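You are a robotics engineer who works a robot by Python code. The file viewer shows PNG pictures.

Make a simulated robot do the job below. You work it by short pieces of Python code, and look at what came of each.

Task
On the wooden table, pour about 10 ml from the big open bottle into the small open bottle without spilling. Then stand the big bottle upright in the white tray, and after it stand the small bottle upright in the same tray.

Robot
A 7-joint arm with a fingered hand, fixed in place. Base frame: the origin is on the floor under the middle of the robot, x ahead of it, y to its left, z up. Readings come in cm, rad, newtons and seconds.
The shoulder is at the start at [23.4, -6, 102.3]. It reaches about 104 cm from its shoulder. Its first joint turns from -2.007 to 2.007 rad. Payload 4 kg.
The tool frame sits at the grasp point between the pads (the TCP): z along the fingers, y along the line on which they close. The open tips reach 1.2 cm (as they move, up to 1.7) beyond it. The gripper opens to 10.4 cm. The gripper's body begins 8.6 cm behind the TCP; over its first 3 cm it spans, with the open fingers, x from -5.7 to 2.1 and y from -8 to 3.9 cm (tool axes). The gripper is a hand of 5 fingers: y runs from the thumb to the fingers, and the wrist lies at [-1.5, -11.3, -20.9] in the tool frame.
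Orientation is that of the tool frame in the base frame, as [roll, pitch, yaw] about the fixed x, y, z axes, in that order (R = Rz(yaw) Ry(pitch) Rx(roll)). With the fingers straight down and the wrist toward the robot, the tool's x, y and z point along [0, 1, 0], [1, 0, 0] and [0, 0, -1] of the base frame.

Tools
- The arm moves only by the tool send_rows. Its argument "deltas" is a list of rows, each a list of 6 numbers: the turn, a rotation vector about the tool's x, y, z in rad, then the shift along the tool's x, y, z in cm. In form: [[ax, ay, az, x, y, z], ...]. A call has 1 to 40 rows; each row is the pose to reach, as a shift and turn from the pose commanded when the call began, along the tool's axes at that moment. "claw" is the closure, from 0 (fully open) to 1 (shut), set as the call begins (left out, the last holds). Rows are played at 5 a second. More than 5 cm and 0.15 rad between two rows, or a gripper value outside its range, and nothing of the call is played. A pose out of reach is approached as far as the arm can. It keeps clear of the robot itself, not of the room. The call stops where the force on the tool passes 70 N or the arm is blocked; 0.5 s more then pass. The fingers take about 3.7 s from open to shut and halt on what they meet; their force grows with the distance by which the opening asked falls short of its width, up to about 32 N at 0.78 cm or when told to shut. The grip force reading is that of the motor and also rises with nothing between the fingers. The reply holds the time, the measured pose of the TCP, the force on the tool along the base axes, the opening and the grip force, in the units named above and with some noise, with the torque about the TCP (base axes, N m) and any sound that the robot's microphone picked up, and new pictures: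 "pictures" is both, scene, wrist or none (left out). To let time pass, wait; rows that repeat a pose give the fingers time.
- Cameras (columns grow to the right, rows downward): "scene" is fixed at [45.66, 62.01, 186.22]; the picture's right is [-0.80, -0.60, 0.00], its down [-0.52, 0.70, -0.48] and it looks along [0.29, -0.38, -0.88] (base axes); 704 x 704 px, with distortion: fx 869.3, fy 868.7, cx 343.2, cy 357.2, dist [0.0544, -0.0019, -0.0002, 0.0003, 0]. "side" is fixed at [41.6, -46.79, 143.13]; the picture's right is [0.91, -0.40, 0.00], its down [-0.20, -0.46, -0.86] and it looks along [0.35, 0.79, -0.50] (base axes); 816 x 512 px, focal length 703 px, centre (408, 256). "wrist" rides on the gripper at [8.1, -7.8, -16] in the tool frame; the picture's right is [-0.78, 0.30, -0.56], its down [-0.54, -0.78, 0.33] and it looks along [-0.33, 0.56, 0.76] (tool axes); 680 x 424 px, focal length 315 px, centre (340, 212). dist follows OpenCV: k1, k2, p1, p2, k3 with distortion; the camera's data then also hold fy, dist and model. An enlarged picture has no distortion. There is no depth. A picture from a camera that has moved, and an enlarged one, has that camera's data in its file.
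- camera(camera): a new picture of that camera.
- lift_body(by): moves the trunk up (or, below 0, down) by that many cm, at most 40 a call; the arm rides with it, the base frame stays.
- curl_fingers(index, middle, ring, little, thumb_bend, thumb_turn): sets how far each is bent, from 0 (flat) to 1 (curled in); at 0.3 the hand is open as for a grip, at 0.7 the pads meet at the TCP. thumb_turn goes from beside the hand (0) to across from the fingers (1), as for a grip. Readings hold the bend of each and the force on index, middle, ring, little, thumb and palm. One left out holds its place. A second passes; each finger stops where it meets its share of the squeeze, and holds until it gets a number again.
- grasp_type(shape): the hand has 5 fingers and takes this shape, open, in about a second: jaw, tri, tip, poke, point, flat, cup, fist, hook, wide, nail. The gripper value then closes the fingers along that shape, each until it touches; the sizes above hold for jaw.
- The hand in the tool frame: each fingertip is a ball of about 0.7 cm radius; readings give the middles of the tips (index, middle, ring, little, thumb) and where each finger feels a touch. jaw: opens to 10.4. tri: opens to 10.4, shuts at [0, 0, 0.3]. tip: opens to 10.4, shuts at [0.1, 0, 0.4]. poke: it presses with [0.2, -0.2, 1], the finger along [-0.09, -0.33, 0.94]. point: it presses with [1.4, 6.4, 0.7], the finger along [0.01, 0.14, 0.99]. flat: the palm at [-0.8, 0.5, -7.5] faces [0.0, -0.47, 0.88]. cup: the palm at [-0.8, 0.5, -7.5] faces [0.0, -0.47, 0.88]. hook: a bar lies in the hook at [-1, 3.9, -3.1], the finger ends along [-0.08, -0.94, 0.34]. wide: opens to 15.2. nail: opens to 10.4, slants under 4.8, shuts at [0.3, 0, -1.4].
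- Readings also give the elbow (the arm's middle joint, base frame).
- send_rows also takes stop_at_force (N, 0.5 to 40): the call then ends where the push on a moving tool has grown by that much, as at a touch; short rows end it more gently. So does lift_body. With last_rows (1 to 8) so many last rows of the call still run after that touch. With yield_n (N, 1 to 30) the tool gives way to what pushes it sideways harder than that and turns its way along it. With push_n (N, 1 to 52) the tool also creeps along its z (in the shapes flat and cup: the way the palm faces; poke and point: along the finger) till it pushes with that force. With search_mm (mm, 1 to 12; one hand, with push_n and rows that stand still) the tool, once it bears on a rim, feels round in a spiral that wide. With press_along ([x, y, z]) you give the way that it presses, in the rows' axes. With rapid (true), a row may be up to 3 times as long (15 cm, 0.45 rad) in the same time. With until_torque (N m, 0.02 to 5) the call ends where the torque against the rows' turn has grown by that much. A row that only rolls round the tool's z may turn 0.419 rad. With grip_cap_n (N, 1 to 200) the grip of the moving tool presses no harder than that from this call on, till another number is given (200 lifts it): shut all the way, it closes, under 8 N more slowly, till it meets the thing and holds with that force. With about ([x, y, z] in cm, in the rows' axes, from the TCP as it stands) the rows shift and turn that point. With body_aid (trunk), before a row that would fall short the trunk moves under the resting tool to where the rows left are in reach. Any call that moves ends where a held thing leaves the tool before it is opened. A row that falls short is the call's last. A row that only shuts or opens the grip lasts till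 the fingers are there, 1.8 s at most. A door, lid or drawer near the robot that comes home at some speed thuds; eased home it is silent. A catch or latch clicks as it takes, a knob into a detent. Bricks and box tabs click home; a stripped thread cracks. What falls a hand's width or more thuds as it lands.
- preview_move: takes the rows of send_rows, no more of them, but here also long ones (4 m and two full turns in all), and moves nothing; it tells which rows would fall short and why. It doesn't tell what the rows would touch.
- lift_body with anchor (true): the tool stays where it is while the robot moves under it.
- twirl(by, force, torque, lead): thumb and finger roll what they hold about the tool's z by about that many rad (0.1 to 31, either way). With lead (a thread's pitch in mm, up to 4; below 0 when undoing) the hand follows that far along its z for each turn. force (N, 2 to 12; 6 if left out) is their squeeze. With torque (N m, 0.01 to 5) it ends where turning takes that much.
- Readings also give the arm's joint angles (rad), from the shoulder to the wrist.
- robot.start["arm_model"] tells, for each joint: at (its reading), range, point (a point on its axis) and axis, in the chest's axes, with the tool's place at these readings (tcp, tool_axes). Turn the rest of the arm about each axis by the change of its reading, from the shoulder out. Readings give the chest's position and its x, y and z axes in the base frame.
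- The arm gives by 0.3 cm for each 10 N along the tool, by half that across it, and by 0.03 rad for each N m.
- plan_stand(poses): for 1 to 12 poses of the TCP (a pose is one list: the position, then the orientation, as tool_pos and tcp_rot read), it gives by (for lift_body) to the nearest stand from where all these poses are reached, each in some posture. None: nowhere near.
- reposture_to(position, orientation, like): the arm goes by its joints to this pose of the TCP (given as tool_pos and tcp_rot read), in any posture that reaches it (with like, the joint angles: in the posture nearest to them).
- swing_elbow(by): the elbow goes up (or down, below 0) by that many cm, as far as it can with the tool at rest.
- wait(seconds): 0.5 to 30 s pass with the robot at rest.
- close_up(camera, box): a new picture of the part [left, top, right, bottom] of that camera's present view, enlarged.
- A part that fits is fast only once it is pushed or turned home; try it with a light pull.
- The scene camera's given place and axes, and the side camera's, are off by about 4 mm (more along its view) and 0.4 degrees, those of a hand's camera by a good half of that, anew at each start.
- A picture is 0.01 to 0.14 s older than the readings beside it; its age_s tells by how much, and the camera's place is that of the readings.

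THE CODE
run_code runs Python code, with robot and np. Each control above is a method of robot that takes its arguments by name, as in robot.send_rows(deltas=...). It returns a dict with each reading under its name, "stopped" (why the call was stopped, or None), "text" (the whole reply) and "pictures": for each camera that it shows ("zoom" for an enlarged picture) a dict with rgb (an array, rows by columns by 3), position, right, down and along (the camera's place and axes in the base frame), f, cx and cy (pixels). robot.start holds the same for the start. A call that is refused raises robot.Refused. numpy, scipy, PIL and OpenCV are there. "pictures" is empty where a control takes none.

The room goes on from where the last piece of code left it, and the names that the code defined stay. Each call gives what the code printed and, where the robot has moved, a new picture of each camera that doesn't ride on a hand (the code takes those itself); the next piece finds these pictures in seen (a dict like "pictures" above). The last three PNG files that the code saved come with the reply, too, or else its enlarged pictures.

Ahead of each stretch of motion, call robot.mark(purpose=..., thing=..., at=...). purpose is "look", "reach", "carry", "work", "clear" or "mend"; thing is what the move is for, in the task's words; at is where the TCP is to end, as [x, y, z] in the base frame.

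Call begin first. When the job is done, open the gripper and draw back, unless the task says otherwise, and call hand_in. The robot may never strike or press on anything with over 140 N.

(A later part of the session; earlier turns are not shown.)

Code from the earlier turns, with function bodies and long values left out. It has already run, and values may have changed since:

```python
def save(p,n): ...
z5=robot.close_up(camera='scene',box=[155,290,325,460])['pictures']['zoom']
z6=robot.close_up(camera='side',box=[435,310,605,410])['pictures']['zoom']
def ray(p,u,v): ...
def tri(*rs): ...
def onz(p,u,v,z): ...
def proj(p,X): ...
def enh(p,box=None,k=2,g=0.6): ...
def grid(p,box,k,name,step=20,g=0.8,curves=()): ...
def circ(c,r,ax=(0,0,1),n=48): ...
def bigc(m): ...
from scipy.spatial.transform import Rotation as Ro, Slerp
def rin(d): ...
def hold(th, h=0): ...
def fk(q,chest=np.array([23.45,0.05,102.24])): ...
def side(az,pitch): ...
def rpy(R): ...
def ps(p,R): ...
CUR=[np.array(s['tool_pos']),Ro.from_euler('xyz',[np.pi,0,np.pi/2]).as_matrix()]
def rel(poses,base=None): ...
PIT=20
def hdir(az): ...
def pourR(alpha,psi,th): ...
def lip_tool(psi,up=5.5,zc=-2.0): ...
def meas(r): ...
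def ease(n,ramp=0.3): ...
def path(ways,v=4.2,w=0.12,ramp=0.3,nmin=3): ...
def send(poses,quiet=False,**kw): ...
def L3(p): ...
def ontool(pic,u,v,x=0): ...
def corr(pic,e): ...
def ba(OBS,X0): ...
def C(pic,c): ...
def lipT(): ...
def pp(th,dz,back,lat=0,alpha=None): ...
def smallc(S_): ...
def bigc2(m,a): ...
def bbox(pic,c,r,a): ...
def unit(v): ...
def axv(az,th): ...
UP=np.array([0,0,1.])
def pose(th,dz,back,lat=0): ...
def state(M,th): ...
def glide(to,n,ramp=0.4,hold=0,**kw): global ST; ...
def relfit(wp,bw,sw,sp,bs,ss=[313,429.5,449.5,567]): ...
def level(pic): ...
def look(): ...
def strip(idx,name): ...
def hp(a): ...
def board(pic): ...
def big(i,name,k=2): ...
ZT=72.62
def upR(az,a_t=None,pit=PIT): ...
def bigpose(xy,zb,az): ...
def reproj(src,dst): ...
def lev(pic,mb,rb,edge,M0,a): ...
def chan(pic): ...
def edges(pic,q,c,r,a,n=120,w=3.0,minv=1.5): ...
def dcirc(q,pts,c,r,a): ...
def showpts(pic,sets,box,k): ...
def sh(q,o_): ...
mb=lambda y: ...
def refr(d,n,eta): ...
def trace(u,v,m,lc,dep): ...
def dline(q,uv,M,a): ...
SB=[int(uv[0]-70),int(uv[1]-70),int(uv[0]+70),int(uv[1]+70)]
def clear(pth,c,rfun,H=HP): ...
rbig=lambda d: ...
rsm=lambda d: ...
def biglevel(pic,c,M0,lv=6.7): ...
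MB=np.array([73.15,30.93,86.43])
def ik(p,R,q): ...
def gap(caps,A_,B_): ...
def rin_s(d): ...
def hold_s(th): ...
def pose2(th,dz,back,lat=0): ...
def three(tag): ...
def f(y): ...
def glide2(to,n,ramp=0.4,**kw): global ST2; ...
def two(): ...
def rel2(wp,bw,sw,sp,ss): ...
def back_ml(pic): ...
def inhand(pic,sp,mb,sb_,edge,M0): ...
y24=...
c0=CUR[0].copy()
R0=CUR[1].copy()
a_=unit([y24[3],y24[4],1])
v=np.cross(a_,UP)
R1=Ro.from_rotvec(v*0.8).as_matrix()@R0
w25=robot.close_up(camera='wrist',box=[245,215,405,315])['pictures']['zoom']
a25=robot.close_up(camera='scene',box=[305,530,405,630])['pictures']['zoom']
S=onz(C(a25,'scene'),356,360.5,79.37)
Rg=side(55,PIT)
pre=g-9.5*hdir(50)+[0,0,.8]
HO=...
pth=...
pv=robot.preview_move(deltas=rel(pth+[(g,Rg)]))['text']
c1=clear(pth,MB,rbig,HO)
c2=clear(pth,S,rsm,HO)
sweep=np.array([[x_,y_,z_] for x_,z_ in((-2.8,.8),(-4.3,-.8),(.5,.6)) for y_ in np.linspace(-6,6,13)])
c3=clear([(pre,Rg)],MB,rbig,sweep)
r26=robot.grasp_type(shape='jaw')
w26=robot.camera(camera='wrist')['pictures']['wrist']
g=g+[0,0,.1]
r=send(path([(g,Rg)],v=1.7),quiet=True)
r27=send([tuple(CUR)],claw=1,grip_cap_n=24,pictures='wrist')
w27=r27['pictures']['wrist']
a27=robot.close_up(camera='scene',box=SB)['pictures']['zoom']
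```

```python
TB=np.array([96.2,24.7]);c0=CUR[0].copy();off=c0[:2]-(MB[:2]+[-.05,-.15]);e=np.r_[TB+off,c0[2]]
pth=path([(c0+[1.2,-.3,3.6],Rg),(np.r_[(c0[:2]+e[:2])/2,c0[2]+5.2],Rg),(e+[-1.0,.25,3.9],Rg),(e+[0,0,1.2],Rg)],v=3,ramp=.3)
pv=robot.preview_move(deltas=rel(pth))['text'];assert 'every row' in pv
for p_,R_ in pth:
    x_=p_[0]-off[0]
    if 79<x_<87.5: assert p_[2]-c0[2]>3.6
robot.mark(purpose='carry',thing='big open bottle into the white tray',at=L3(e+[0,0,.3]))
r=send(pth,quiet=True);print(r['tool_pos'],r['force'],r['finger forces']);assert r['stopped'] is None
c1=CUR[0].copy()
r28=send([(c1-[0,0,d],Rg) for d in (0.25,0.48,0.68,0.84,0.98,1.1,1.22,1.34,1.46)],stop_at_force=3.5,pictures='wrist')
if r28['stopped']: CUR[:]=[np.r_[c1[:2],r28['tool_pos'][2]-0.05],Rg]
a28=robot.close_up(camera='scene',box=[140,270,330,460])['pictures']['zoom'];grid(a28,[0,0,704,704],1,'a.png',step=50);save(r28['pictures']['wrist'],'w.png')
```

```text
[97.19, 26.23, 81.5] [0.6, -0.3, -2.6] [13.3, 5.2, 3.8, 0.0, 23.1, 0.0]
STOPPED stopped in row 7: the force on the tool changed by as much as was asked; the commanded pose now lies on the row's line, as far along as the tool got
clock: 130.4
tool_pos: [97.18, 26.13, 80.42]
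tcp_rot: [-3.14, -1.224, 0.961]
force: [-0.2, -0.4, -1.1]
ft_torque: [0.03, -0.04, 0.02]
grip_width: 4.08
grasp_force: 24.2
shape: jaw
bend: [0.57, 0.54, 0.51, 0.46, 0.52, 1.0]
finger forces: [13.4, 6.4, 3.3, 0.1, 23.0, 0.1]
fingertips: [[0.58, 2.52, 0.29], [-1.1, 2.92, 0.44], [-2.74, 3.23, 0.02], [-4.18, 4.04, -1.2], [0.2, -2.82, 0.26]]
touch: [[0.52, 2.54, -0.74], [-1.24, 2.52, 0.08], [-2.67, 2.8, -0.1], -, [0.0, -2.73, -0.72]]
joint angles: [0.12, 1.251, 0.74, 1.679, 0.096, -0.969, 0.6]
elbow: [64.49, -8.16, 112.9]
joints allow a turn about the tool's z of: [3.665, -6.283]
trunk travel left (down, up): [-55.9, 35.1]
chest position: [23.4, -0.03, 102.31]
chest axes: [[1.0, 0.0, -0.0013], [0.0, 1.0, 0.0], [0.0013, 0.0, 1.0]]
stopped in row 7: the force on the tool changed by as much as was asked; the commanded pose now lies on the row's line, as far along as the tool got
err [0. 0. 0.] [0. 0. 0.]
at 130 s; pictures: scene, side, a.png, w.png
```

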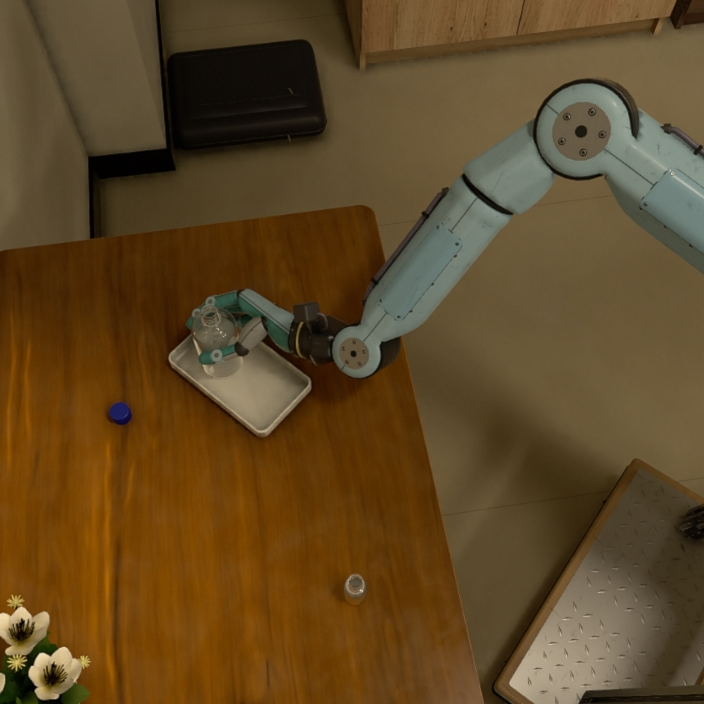

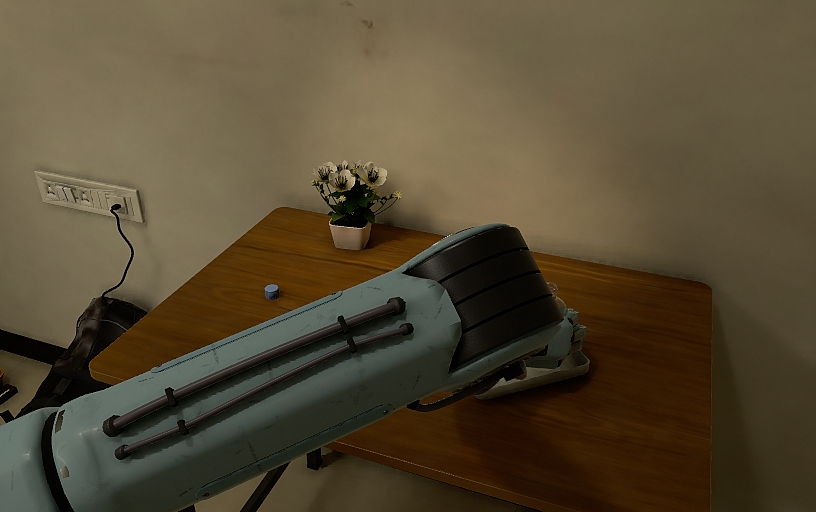

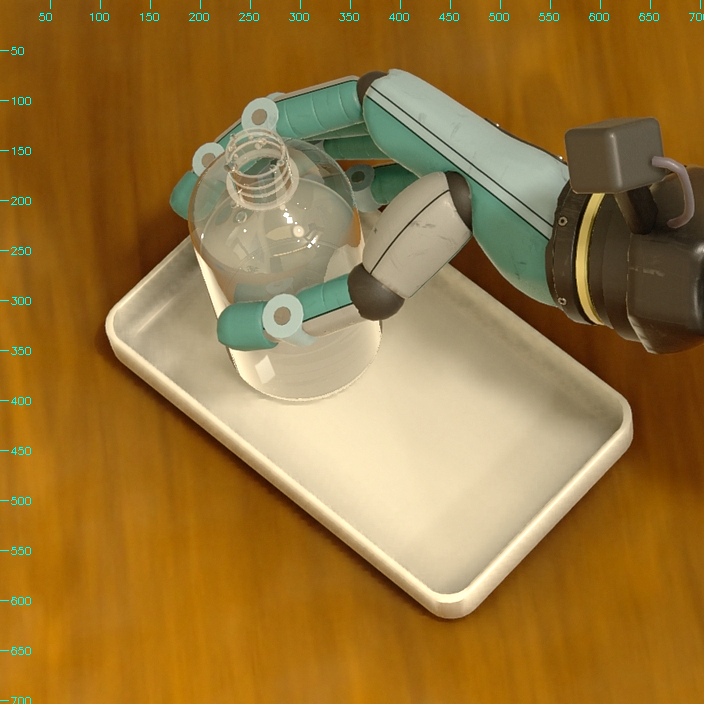

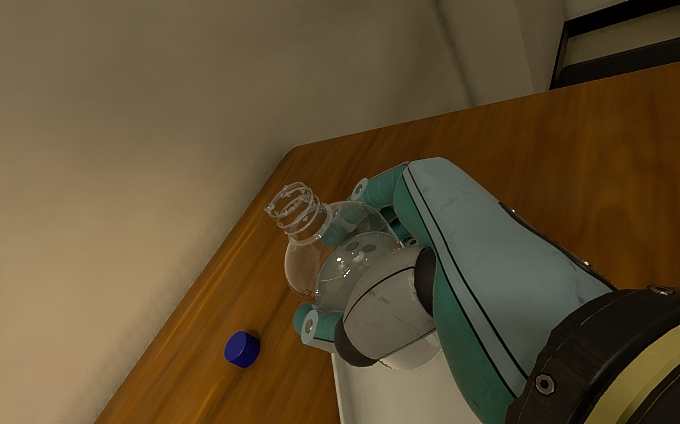

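```python
robot.mark(purpose='clear',thing='big open bottle',at=L3(CUR[0]))
r=send([tuple(CUR)],claw=0,quiet=True);print(r['grip_width'],r['finger forces'],r['fingertips']);assert r['grip_width']>8.5 and max(r['finger forces'])<0.6
MT=np.r_[TB,86.8];S=np.array([60.5,40.37,79.37])
PS=58;Rs=side(85,PS);gs=np.r_[S[:2],ZT+3.5]-0.15*hdir(85)+0.2*hdir(-5)-[.08,.1,0];pres=gs-8*Rs[:,2]
HJ=np.array([[.66,5.87,.32],[-1,5.88,.38],[-2.9,5.86,0],[-4.3,5.7,-1.8],[0,-5.9,.26],[.8,4.6,-3.3],[.6,-4.4,-5.1],[1,2.8,-7.8],[-1,5.8,-3.2]])
pth=path([(CUR[0]-8.5*hdir(52)+[0,0,1.5],Rg),(np.array([79,22,85.5]),side(62,32)),(pres,Rs)],v=3.6,w=.1,ramp=.28)
pv=robot.preview_move(deltas=rel(pth+[(gs,Rs)]))['text'];c1=clear(pth,MT,rbig,HJ);c2=clear(pth,S,rsm,HJ);c3=clear([(pres,Rs)],S,rsm,sweep);print(len(pth),c1,c2,c3)
assert 'every row' in pv and c1.min()>.3 and c2.min()>1.5 and c3[0]>1.5
robot.mark(purpose='reach',thing='small open bottle',at=L3(gs))
r=send(pth,quiet=True);assert r['stopped'] is None
r29=robot.grasp_type(shape='tri');print(r29['text'])
w29=robot.camera(camera='wrist')['pictures']['wrist'];grid(C(w29,'wrist'),[0,0,680,424],2,'w.png',step=50,curves=smallc(S))
```

```text
10.08 [0.0, 0.0, 0.0, 0.0, 0.0, 0.0] [[0.55, 5.42, 0.42], [-1.12, 5.84, 0.4], [-2.75, 5.99, 0.04], [-4.29, 5.67, -1.89], [0.03, -5.88, 0.2]]
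18 [ 0.7  1.4  1.5  3.3  4.   4.1  5.2  7.2  9.3 11.5 13.9 16.4 19.1 21.9 24.3 26.  26.9 27.1] [31.4 31.3 31.2 30.7 29.1 26.7 24.1 21.4 18.9 16.5 14.1 11.7  9.5  7.7  6.5  6.1  6.   6.1] [3.3]
clock: 137.6
tool_pos: [60.31, 35.86, 82.93]
tcp_rot: [3.141, -0.555, 1.481]
force: [0.6, -0.5, 0.8]
ft_torque: [0.01, -0.02, 0.02]
grip_width: 9.83
grasp_force: 0.2
shape: tri
bend: [0.3, 0.3, 0.93, 0.93, 0.33, 0.98]
finger forces: [0.0, 0.0, 0.0, 0.0, 0.1, 0.1]
fingertips: [[0.84, 5.83, 0.27], [-0.88, 5.91, 0.36], [-2.57, -0.72, -5.2], [-3.68, -0.87, -5.8], [0.03, -5.88, 0.2]]
joint angles: [-0.25, 0.75, 0.768, 2.328, 0.759, -0.904, 0.094]
elbow: [52.51, 4.11, 131.38]
trunk travel left (down, up): [-55.9, 35.1]
chest position: [23.4, 0.0, 102.31]
chest axes: [[1.0, 0.0, -0.001], [0.0, 1.0, -0.0003], [0.001, 0.0003, 1.0]]
at 138 s; pictures: scene, side, w.png
```

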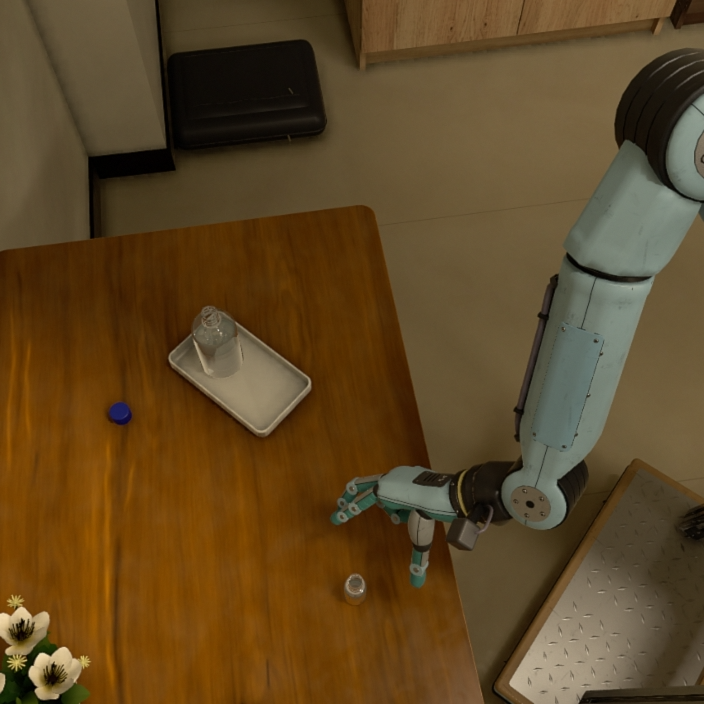

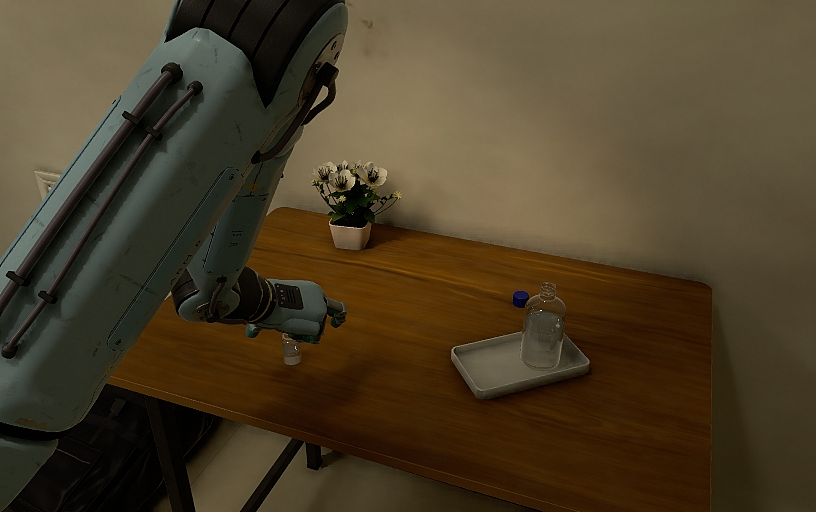

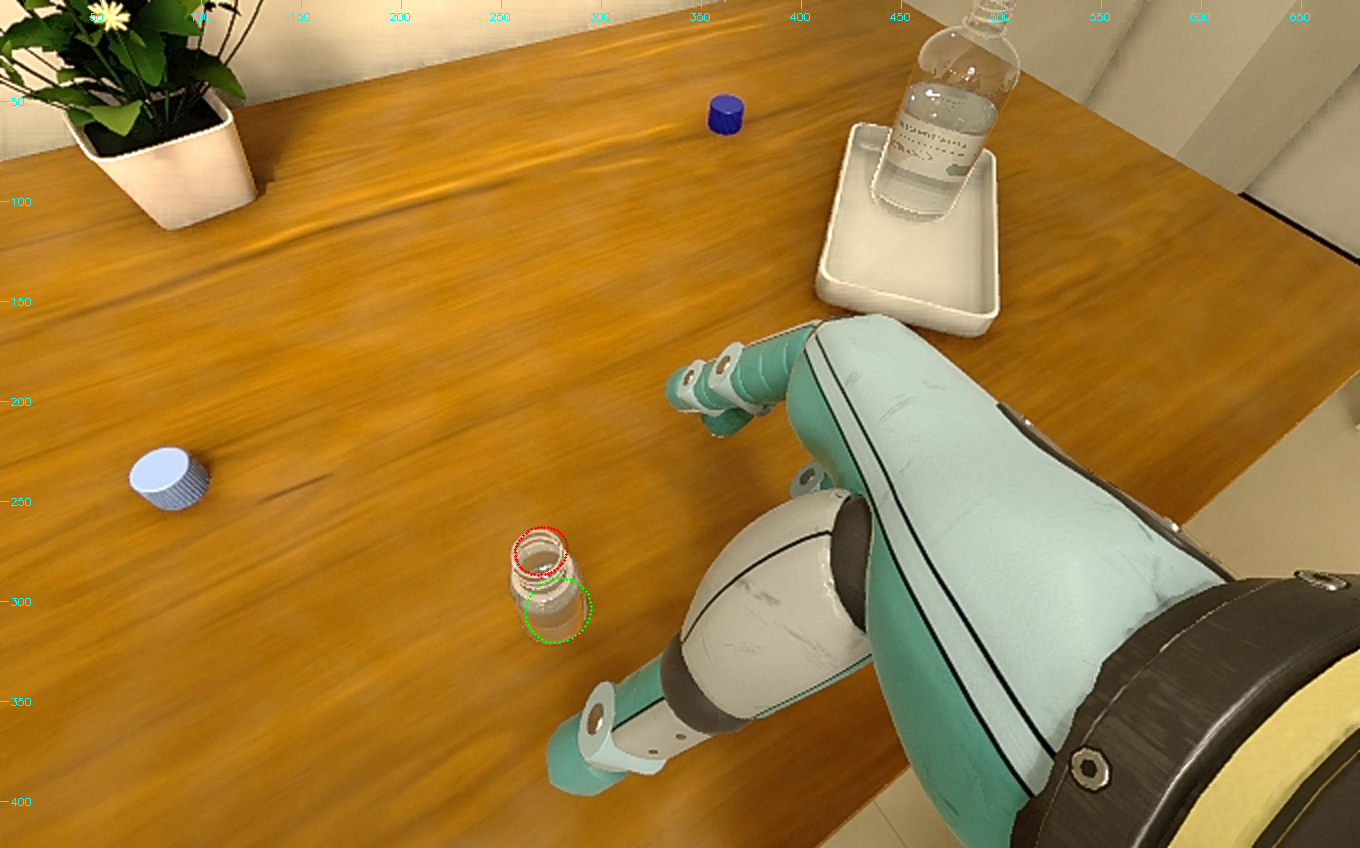

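```python
robot.mark(purpose='reach',thing='small open bottle',at=L3(gs))
gs=gs+[0,.1,0]
r=send(path([(gs,Rs)],v=1.3),claw=0.5,quiet=True);assert r['stopped'] is None and max(r['finger forces'])<0.6
p,R=meas(r);T=p+np.array(r['fingertips'])@R.T-np.r_[S[:2],ZT];T=np.c_[T@hdir(85),T@hdir(-5),T[:,2]];print(T)
assert abs(T[4,0])<.45 and abs(T[4,1]+T[0,1]-.4)<.7
r30=send([tuple(CUR)],claw=1,grip_cap_n=9)
w30=robot.close_up(camera='wrist',box=[200,170,480,345])['pictures']['zoom'];grid(C(w30,'wrist'),[100,60,540,424],2,'w.png',curves=smallc(S))
a30=robot.close_up(camera='scene',box=[305,530,405,630])['pictures']['zoom'];grid(C(a30,'scene'),[150,170,570,590],2,'a.png',curves=smallc(S))
```

```text
[[ 0.914  3.504  3.716]
 [-0.606  3.531  2.714]
 [-5.117 -0.524  7.027]
 [-6.266 -0.618  6.926]
 [ 0.121 -3.228  3.314]]
clock: 142.0
tool_pos: [60.73, 40.34, 76.19]
tcp_rot: [3.141, -0.555, 1.481]
force: [-0.2, -0.6, -0.2]
mean force: [-0.14, -0.11, 0.24]
ft_torque: [-0.02, 0.02, -0.02]
grip_width: 2.17
grasp_force: 8.5
shape: tri
bend: [0.64, 0.62, 1.0, 1.0, 0.6, 1.0]
finger forces: [4.4, 3.4, 0.0, 0.0, 7.6, 0.0]
fingertips: [[0.87, 1.49, 0.32], [-0.84, 1.67, 0.31], [-2.53, -0.75, -6.2], [-3.61, -0.77, -6.81], [-0.01, -2.02, 0.27]]
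touch: [[0.68, 1.05, 0.31], [-0.63, 1.38, 0.38], -, -, [0.03, -1.48, 0.3]]
joint angles: [-0.356, 0.956, 0.716, 2.196, 0.709, -1.002, 0.096]
elbow: [56.73, 9.05, 124.36]
joints allow a turn about the tool's z of: [5.061, -6.283]
trunk travel left (down, up): [-55.9, 35.1]
chest position: [23.39, 0.02, 102.25]
chest axes: [[1.0, 0.0, -0.001], [0.0, 1.0, -0.0004], [0.001, 0.0004, 1.0]]
err [0.124 0.137 0.07 ] [-0.203 -0.011 -0.163]
at 142 s; pictures: scene, side, w.png, a.png
```

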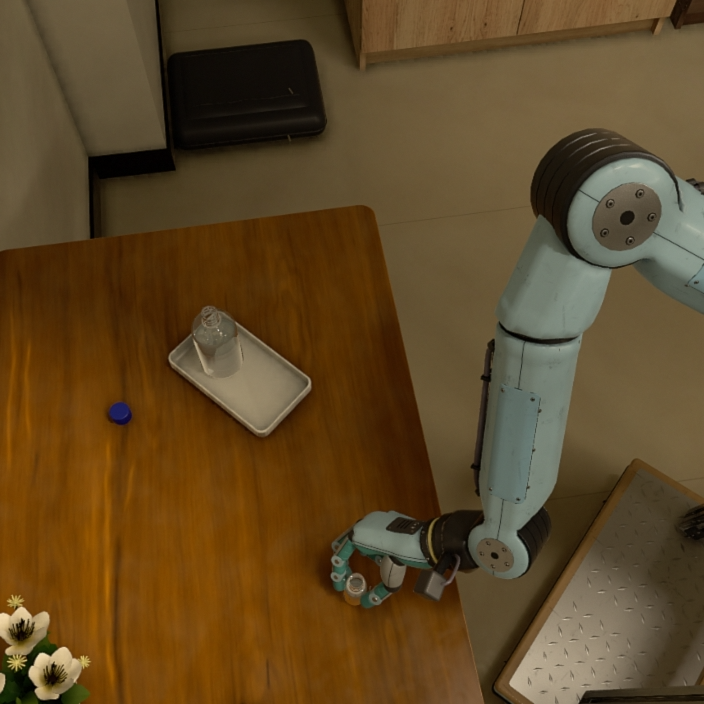

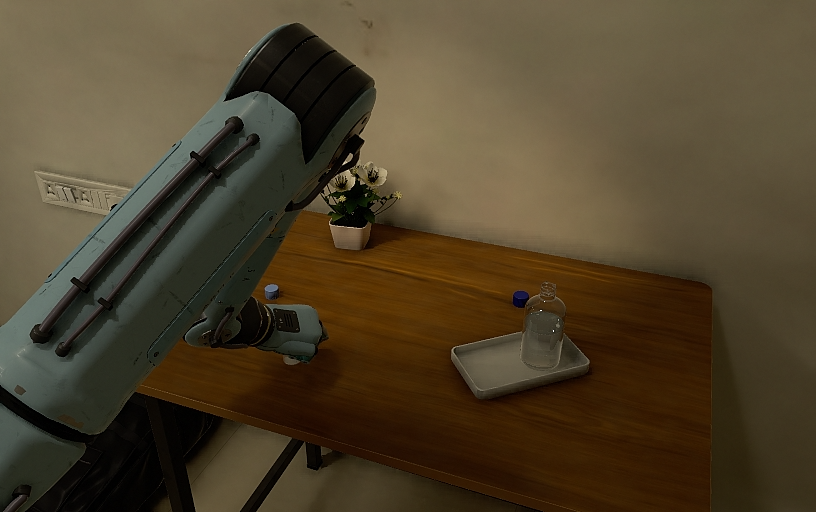

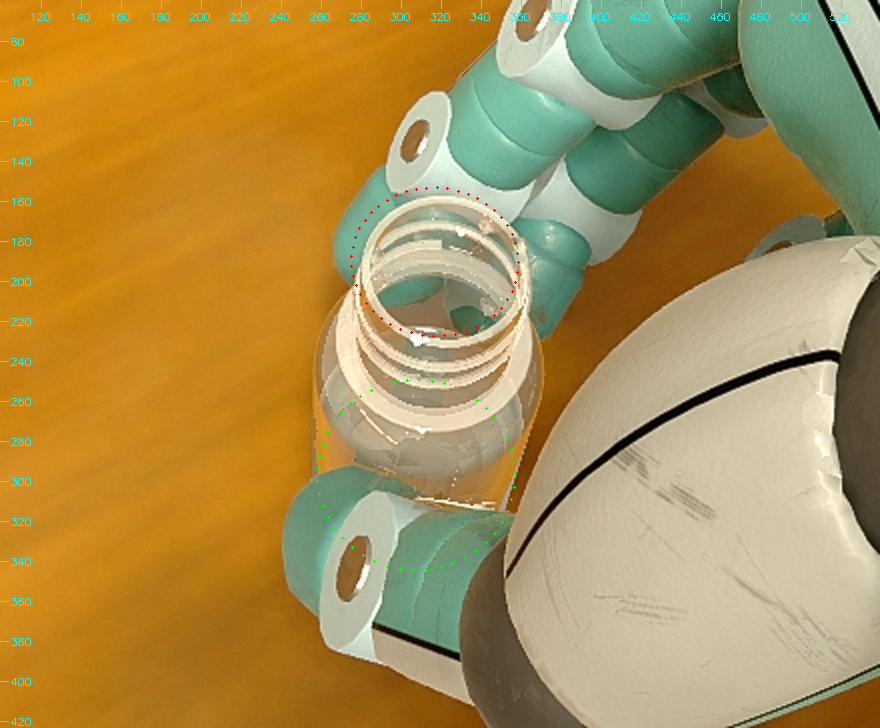

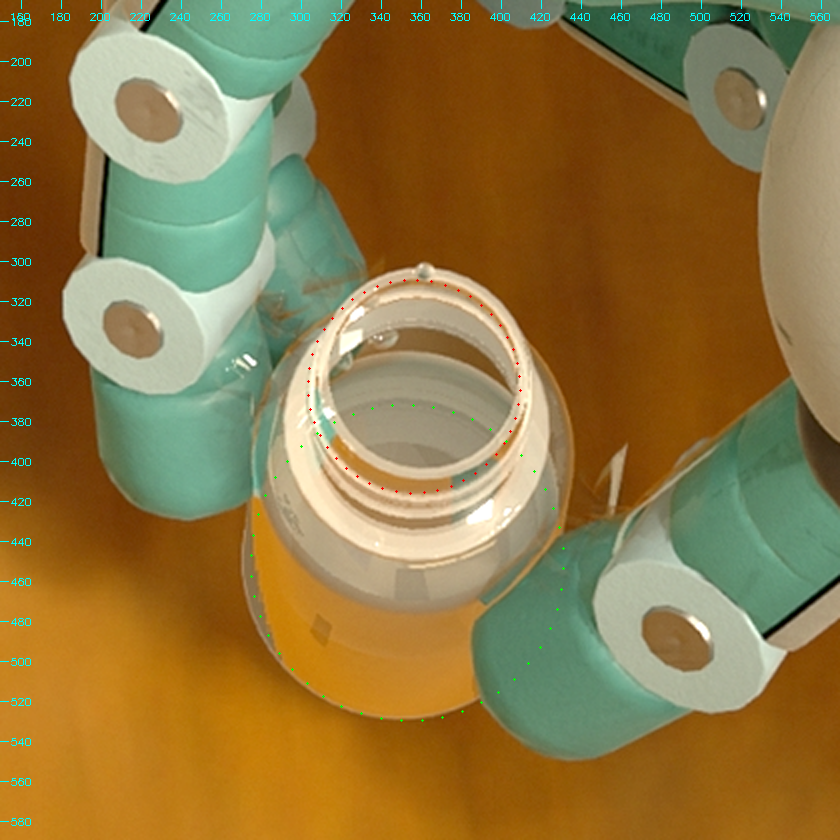

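```python
TS=np.array([87.7,25.2]);c0=CUR[0].copy();Bc=Rs.T@(np.r_[S[:2],ZT]-c0)
a_s=Rs.T@unit([0,-0.018,1]);Re=upR(48,a_s,PS);e=np.r_[TS,ZT+.35]-Re@Bc
pth=path([(c0+[1.2,-.7,3.8],side(83,PS)),(np.r_[(c0[:2]+e[:2])/2,c0[2]+5.6],side(65,PS)),(e+[-.8,.45,3.8],Re),(e+[0,0,.75],Re)],v=3.2,w=.1,ramp=.3)
pv=robot.preview_move(deltas=rel(pth))['text'];c1=clear(pth+[(e,Re)],MT,rbig,HO);print(len(pth),c1);assert 'every row' in pv and c1.min()>1
for p_,R_ in pth:
    b=p_+R_@Bc
    if 80<b[0]<86: assert b[2]>76.2
robot.mark(purpose='carry',thing='small open bottle into the white tray',at=L3(e))
r=send(pth,quiet=True);print(r['tool_pos'],r['force'],r['finger forces'],e);assert r['stopped'] is None
c1=CUR[0].copy()
r31=send([(c1-[0,0,d],Re) for d in (0.22,0.42,0.58,0.7,0.81,0.91,1.0,1.1,1.2)],stop_at_force=2.2)
if r31['stopped']: CUR[:]=[np.r_[c1[:2],r31['tool_pos'][2]-0.05],Re]
a31=robot.close_up(camera='scene',box=[150,280,330,460])['pictures']['zoom'];grid(a31,[0,0,704,704],1,'a.png',step=50)
w31=robot.close_up(camera='wrist',box=[140,120,540,370])['pictures']['zoom'];grid(w31,[0,0,680,424],1,'w.png',step=50)
```

```text
18 [29.1 28.9 28.4 27.4 25.6 23.2 20.4 17.5 14.9 12.5  9.8  6.8  4.3  2.6  1.7  1.3  1.2  1.2  1.2]
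[87.84, 25.15, 77.22] [-0.2, 0.6, -0.4] [4.5, 3.4, 0.0, 0.1, 8.0, 0.1] [87.722 25.053 76.472]
STOPPED stopped in row 7: the force on the tool changed by as much as was asked; the commanded pose now lies on the row's line, as far along as the tool got
clock: 148.0
tool_pos: [87.81, 24.99, 76.52]
tcp_rot: [3.14, -0.54, 0.839]
force: [0.4, -0.3, 1.0]
ft_torque: [0.02, 0.02, 0.03]
grip_width: 2.11
grasp_force: 9.2
shape: tri
bend: [0.64, 0.63, 1.0, 1.0, 0.6, 1.0]
finger forces: [4.9, 3.6, 0.1, 0.1, 8.2, 0.0]
fingertips: [[0.87, 1.49, 0.32], [-0.84, 1.67, 0.31], [-2.46, -0.42, -6.68], [-3.67, -0.62, -7.09], [0.1, -1.96, 0.31]]
touch: [[0.76, 1.1, 0.34], [-0.77, 1.35, 0.4], -, -, [0.06, -1.43, 0.28]]
joint angles: [-0.162, 0.993, 0.546, 1.772, 1.1, -0.867, -0.068]
elbow: [59.93, 2.05, 122.79]
joints allow a turn about the tool's z of: [4.887, -6.283]
trunk travel left (down, up): [-56.0, 35.0]
chest position: [23.54, 0.1, 102.32]
chest axes: [[1.0, 0.0, -0.0011], [0.0, 1.0, -0.0002], [0.0011, 0.0002, 1.0]]
stopped in row 7: the force on the tool changed by as much as was asked; the commanded pose now lies on the row's line, as far along as the tool got
err [0. 0. 0.] [0. 0. 0.]
at 148 s; pictures: scene, side, a.png, w.png
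```

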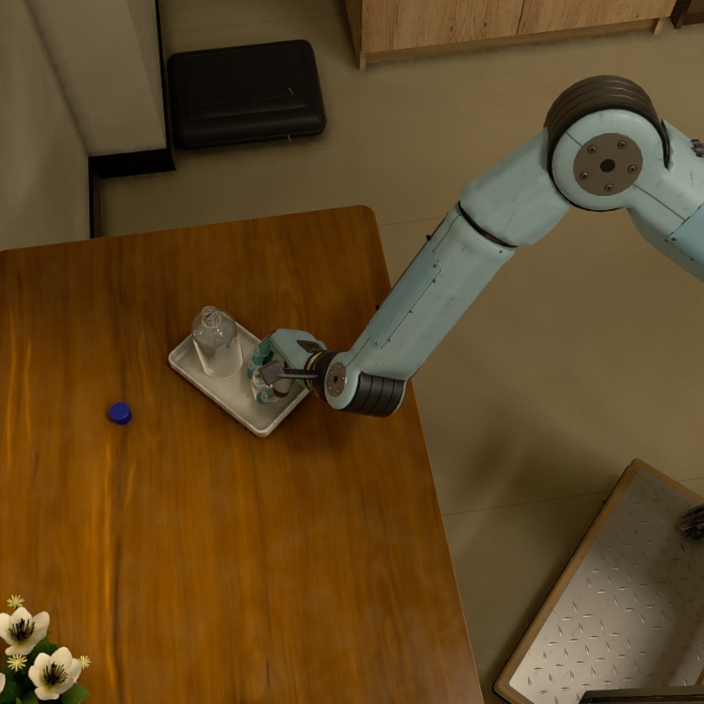

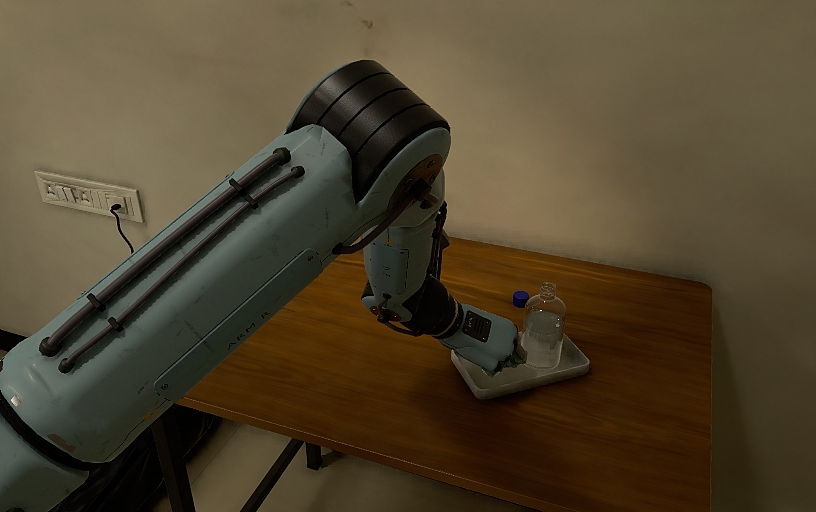

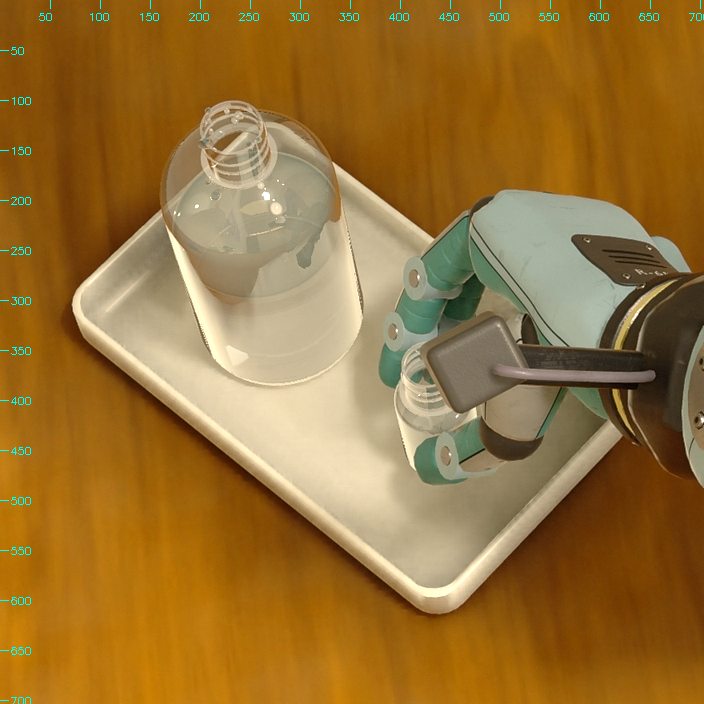

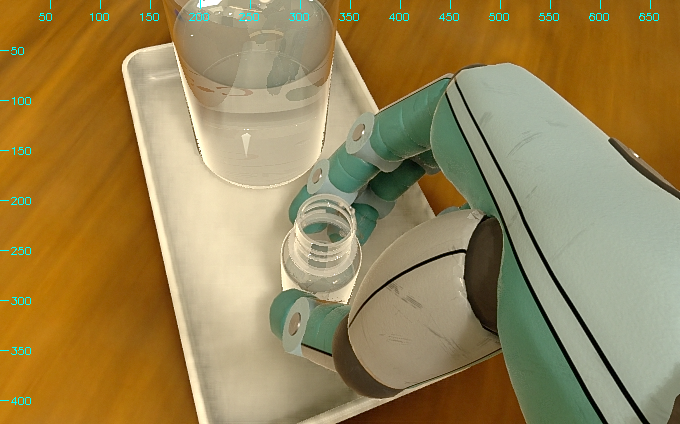

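```python
fin=np.array([66,30,98.])
robot.mark(purpose='clear',thing='small open bottle',at=L3(fin))
r=send([tuple(CUR)],claw=0.55,quiet=True);print(r['grip_width'],r['finger forces']);assert r['grip_width']>4 and max(r['finger forces'])<.6
pth=path([(CUR[0]-8*Re[:,2],Re),(fin,side(70,PS))],v=3.5,w=.1,ramp=.3)
pv=robot.preview_move(deltas=rel(pth))['text'];c1=clear(pth,MT,rbig,HO);c2=clear(pth,np.r_[TS,79.7],rsm,HO);print(c1,c2);assert 'every row' in pv and c1.min()>.9 and c2.min()>.7
r32=send(pth,claw=0)
d32=robot.close_up(camera='side',box=[425,272,625,402])['pictures']['zoom'];grid(d32,[0,0,816,512],2,'a.png',step=50)
d33=robot.close_up(camera='side',box=[428,322,562,406])['pictures']['zoom'];grid(d33,[300,60,520,420],3,'b.png')
a32=robot.close_up(camera='scene',box=[130,280,490,640])['pictures']['zoom'];grid(a32,[0,0,704,704],2,'c.png',step=50)
```

```text
4.71 [0.0, 0.0, 0.0, 0.1, 0.1, 0.0]
[ 1.3  1.9  3.1  4.6  6.1  8.2 10.7 13.3 16.1 19.1 22.2 24.8 26.4 26.8] [ 1.1  1.   1.9  3.9  5.6  7.6  9.8 12.1 14.5 17.1 19.8 22.1 23.5 23.9]
clock: 153.2
tool_pos: [65.95, 30.05, 98.14]
tcp_rot: [3.141, -0.555, 1.224]
force: [-0.2, 0.0, -0.2]
ft_torque: [0.03, -0.03, -0.02]
grip_width: 9.69
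grasp_force: 0.2
shape: tri
bend: [0.3, 0.3, 0.95, 0.96, 0.35, 0.97]
finger forces: [0.1, 0.0, 0.0, 0.1, 0.0, 0.0]
fingertips: [[0.88, 5.79, 0.28], [-0.73, 5.9, 0.31], [-2.59, -0.74, -5.53], [-3.6, -0.73, -6.18], [-0.01, -6.02, 0.08]]
joint angles: [-0.089, 0.318, 0.808, 2.26, 1.34, -0.618, -0.232]
elbow: [39.14, -1.59, 141.84]
joints allow a turn about the tool's z of: [5.061, -1.92]
trunk travel left (down, up): [-56.0, 35.0]
chest position: [23.52, 0.1, 102.28]
chest axes: [[1.0, 0.0, -0.0009], [0.0, 1.0, -0.0002], [0.0009, 0.0002, 1.0]]
err [-0.05  0.05  0.14] [-0.199  0.041  0.112]
at 155 s; pictures: scene, side, a.png, b.png, c.png
```

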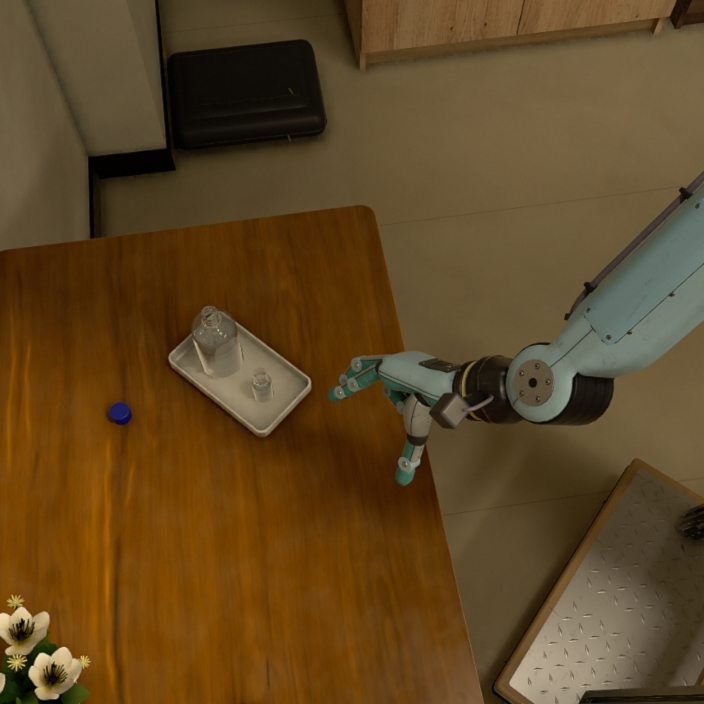

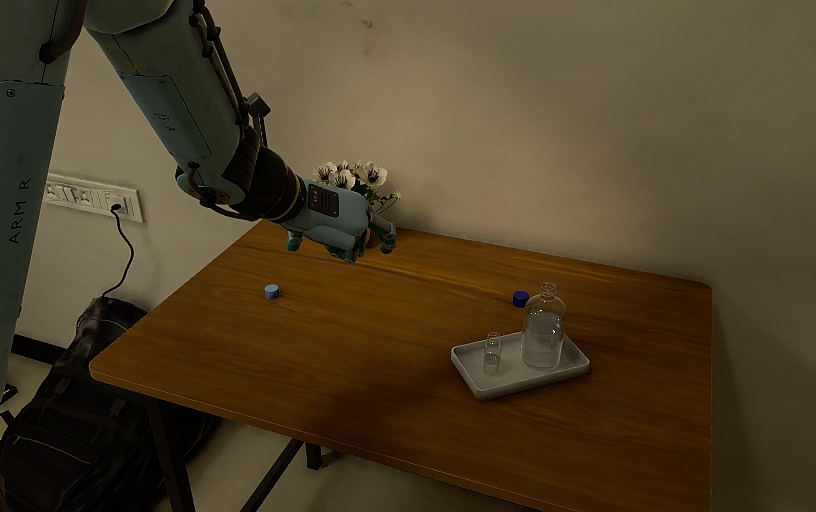

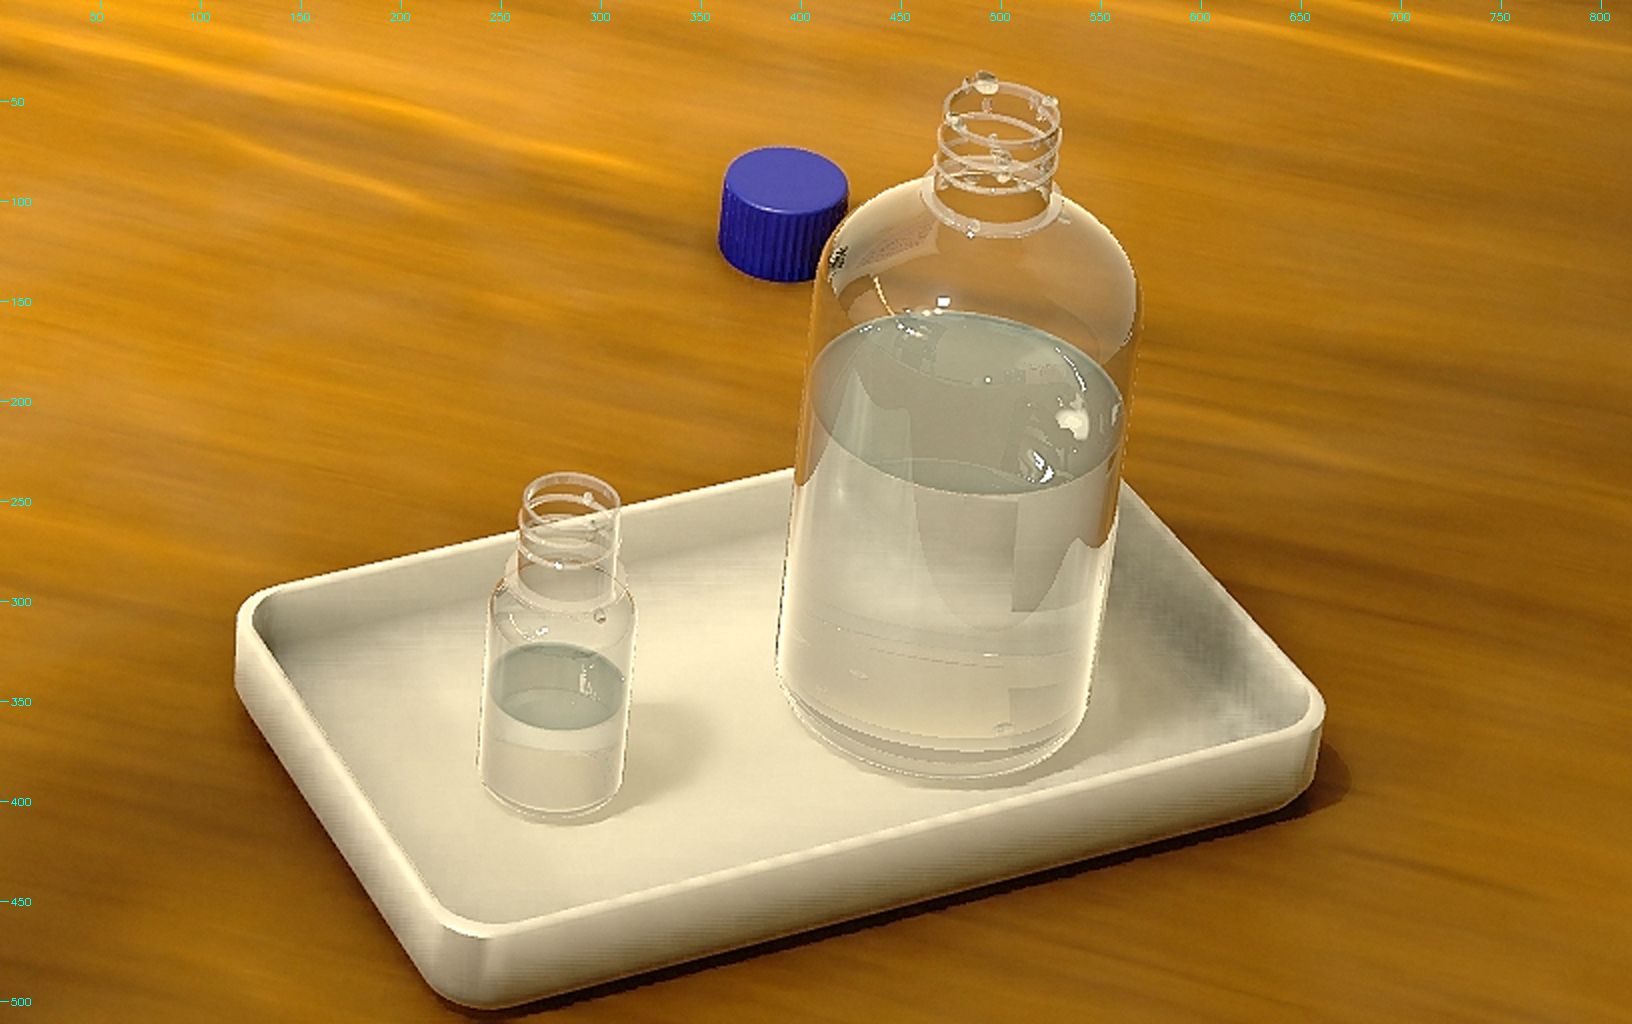

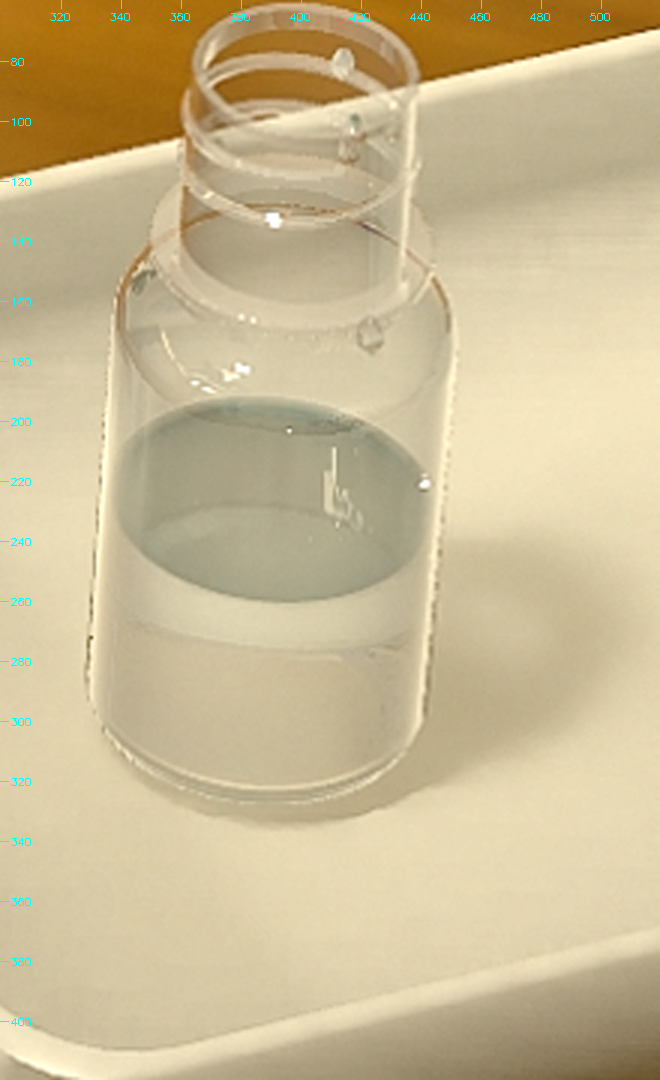

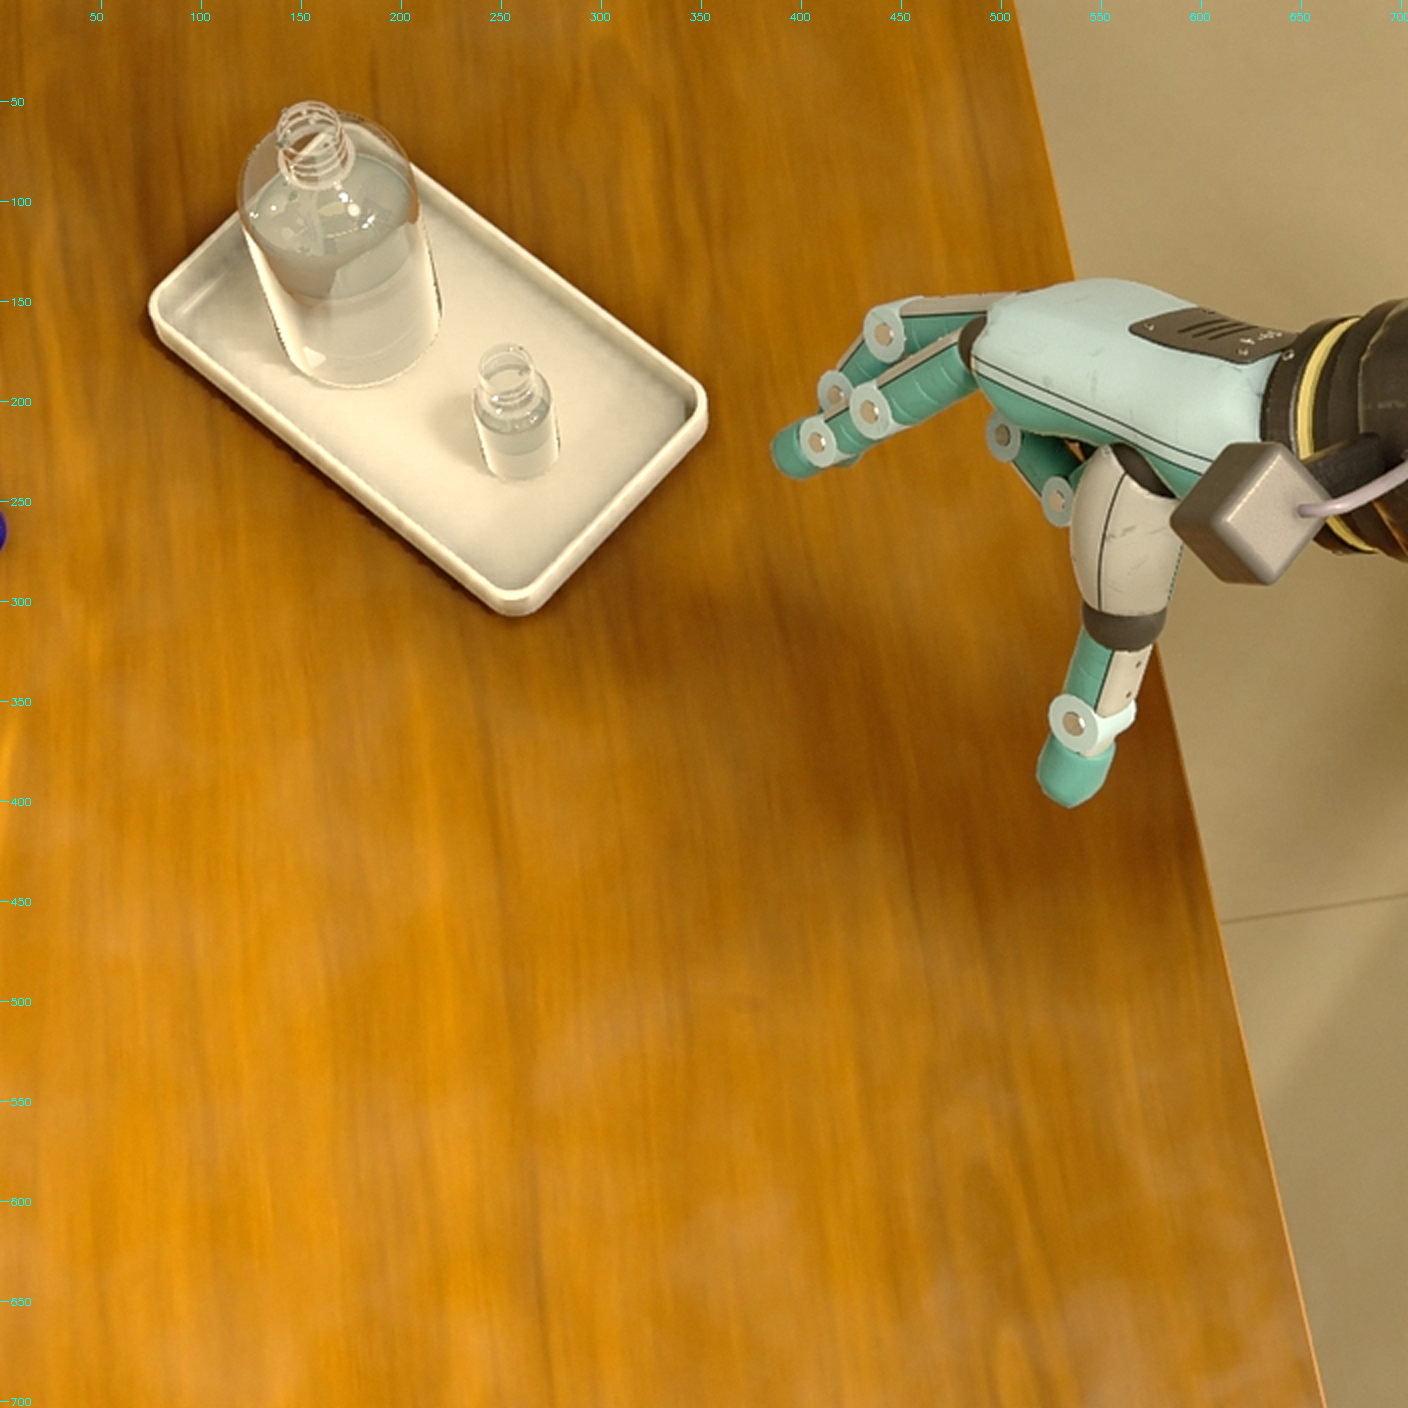

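Request:
hand_in()

```text
Handed in.
```

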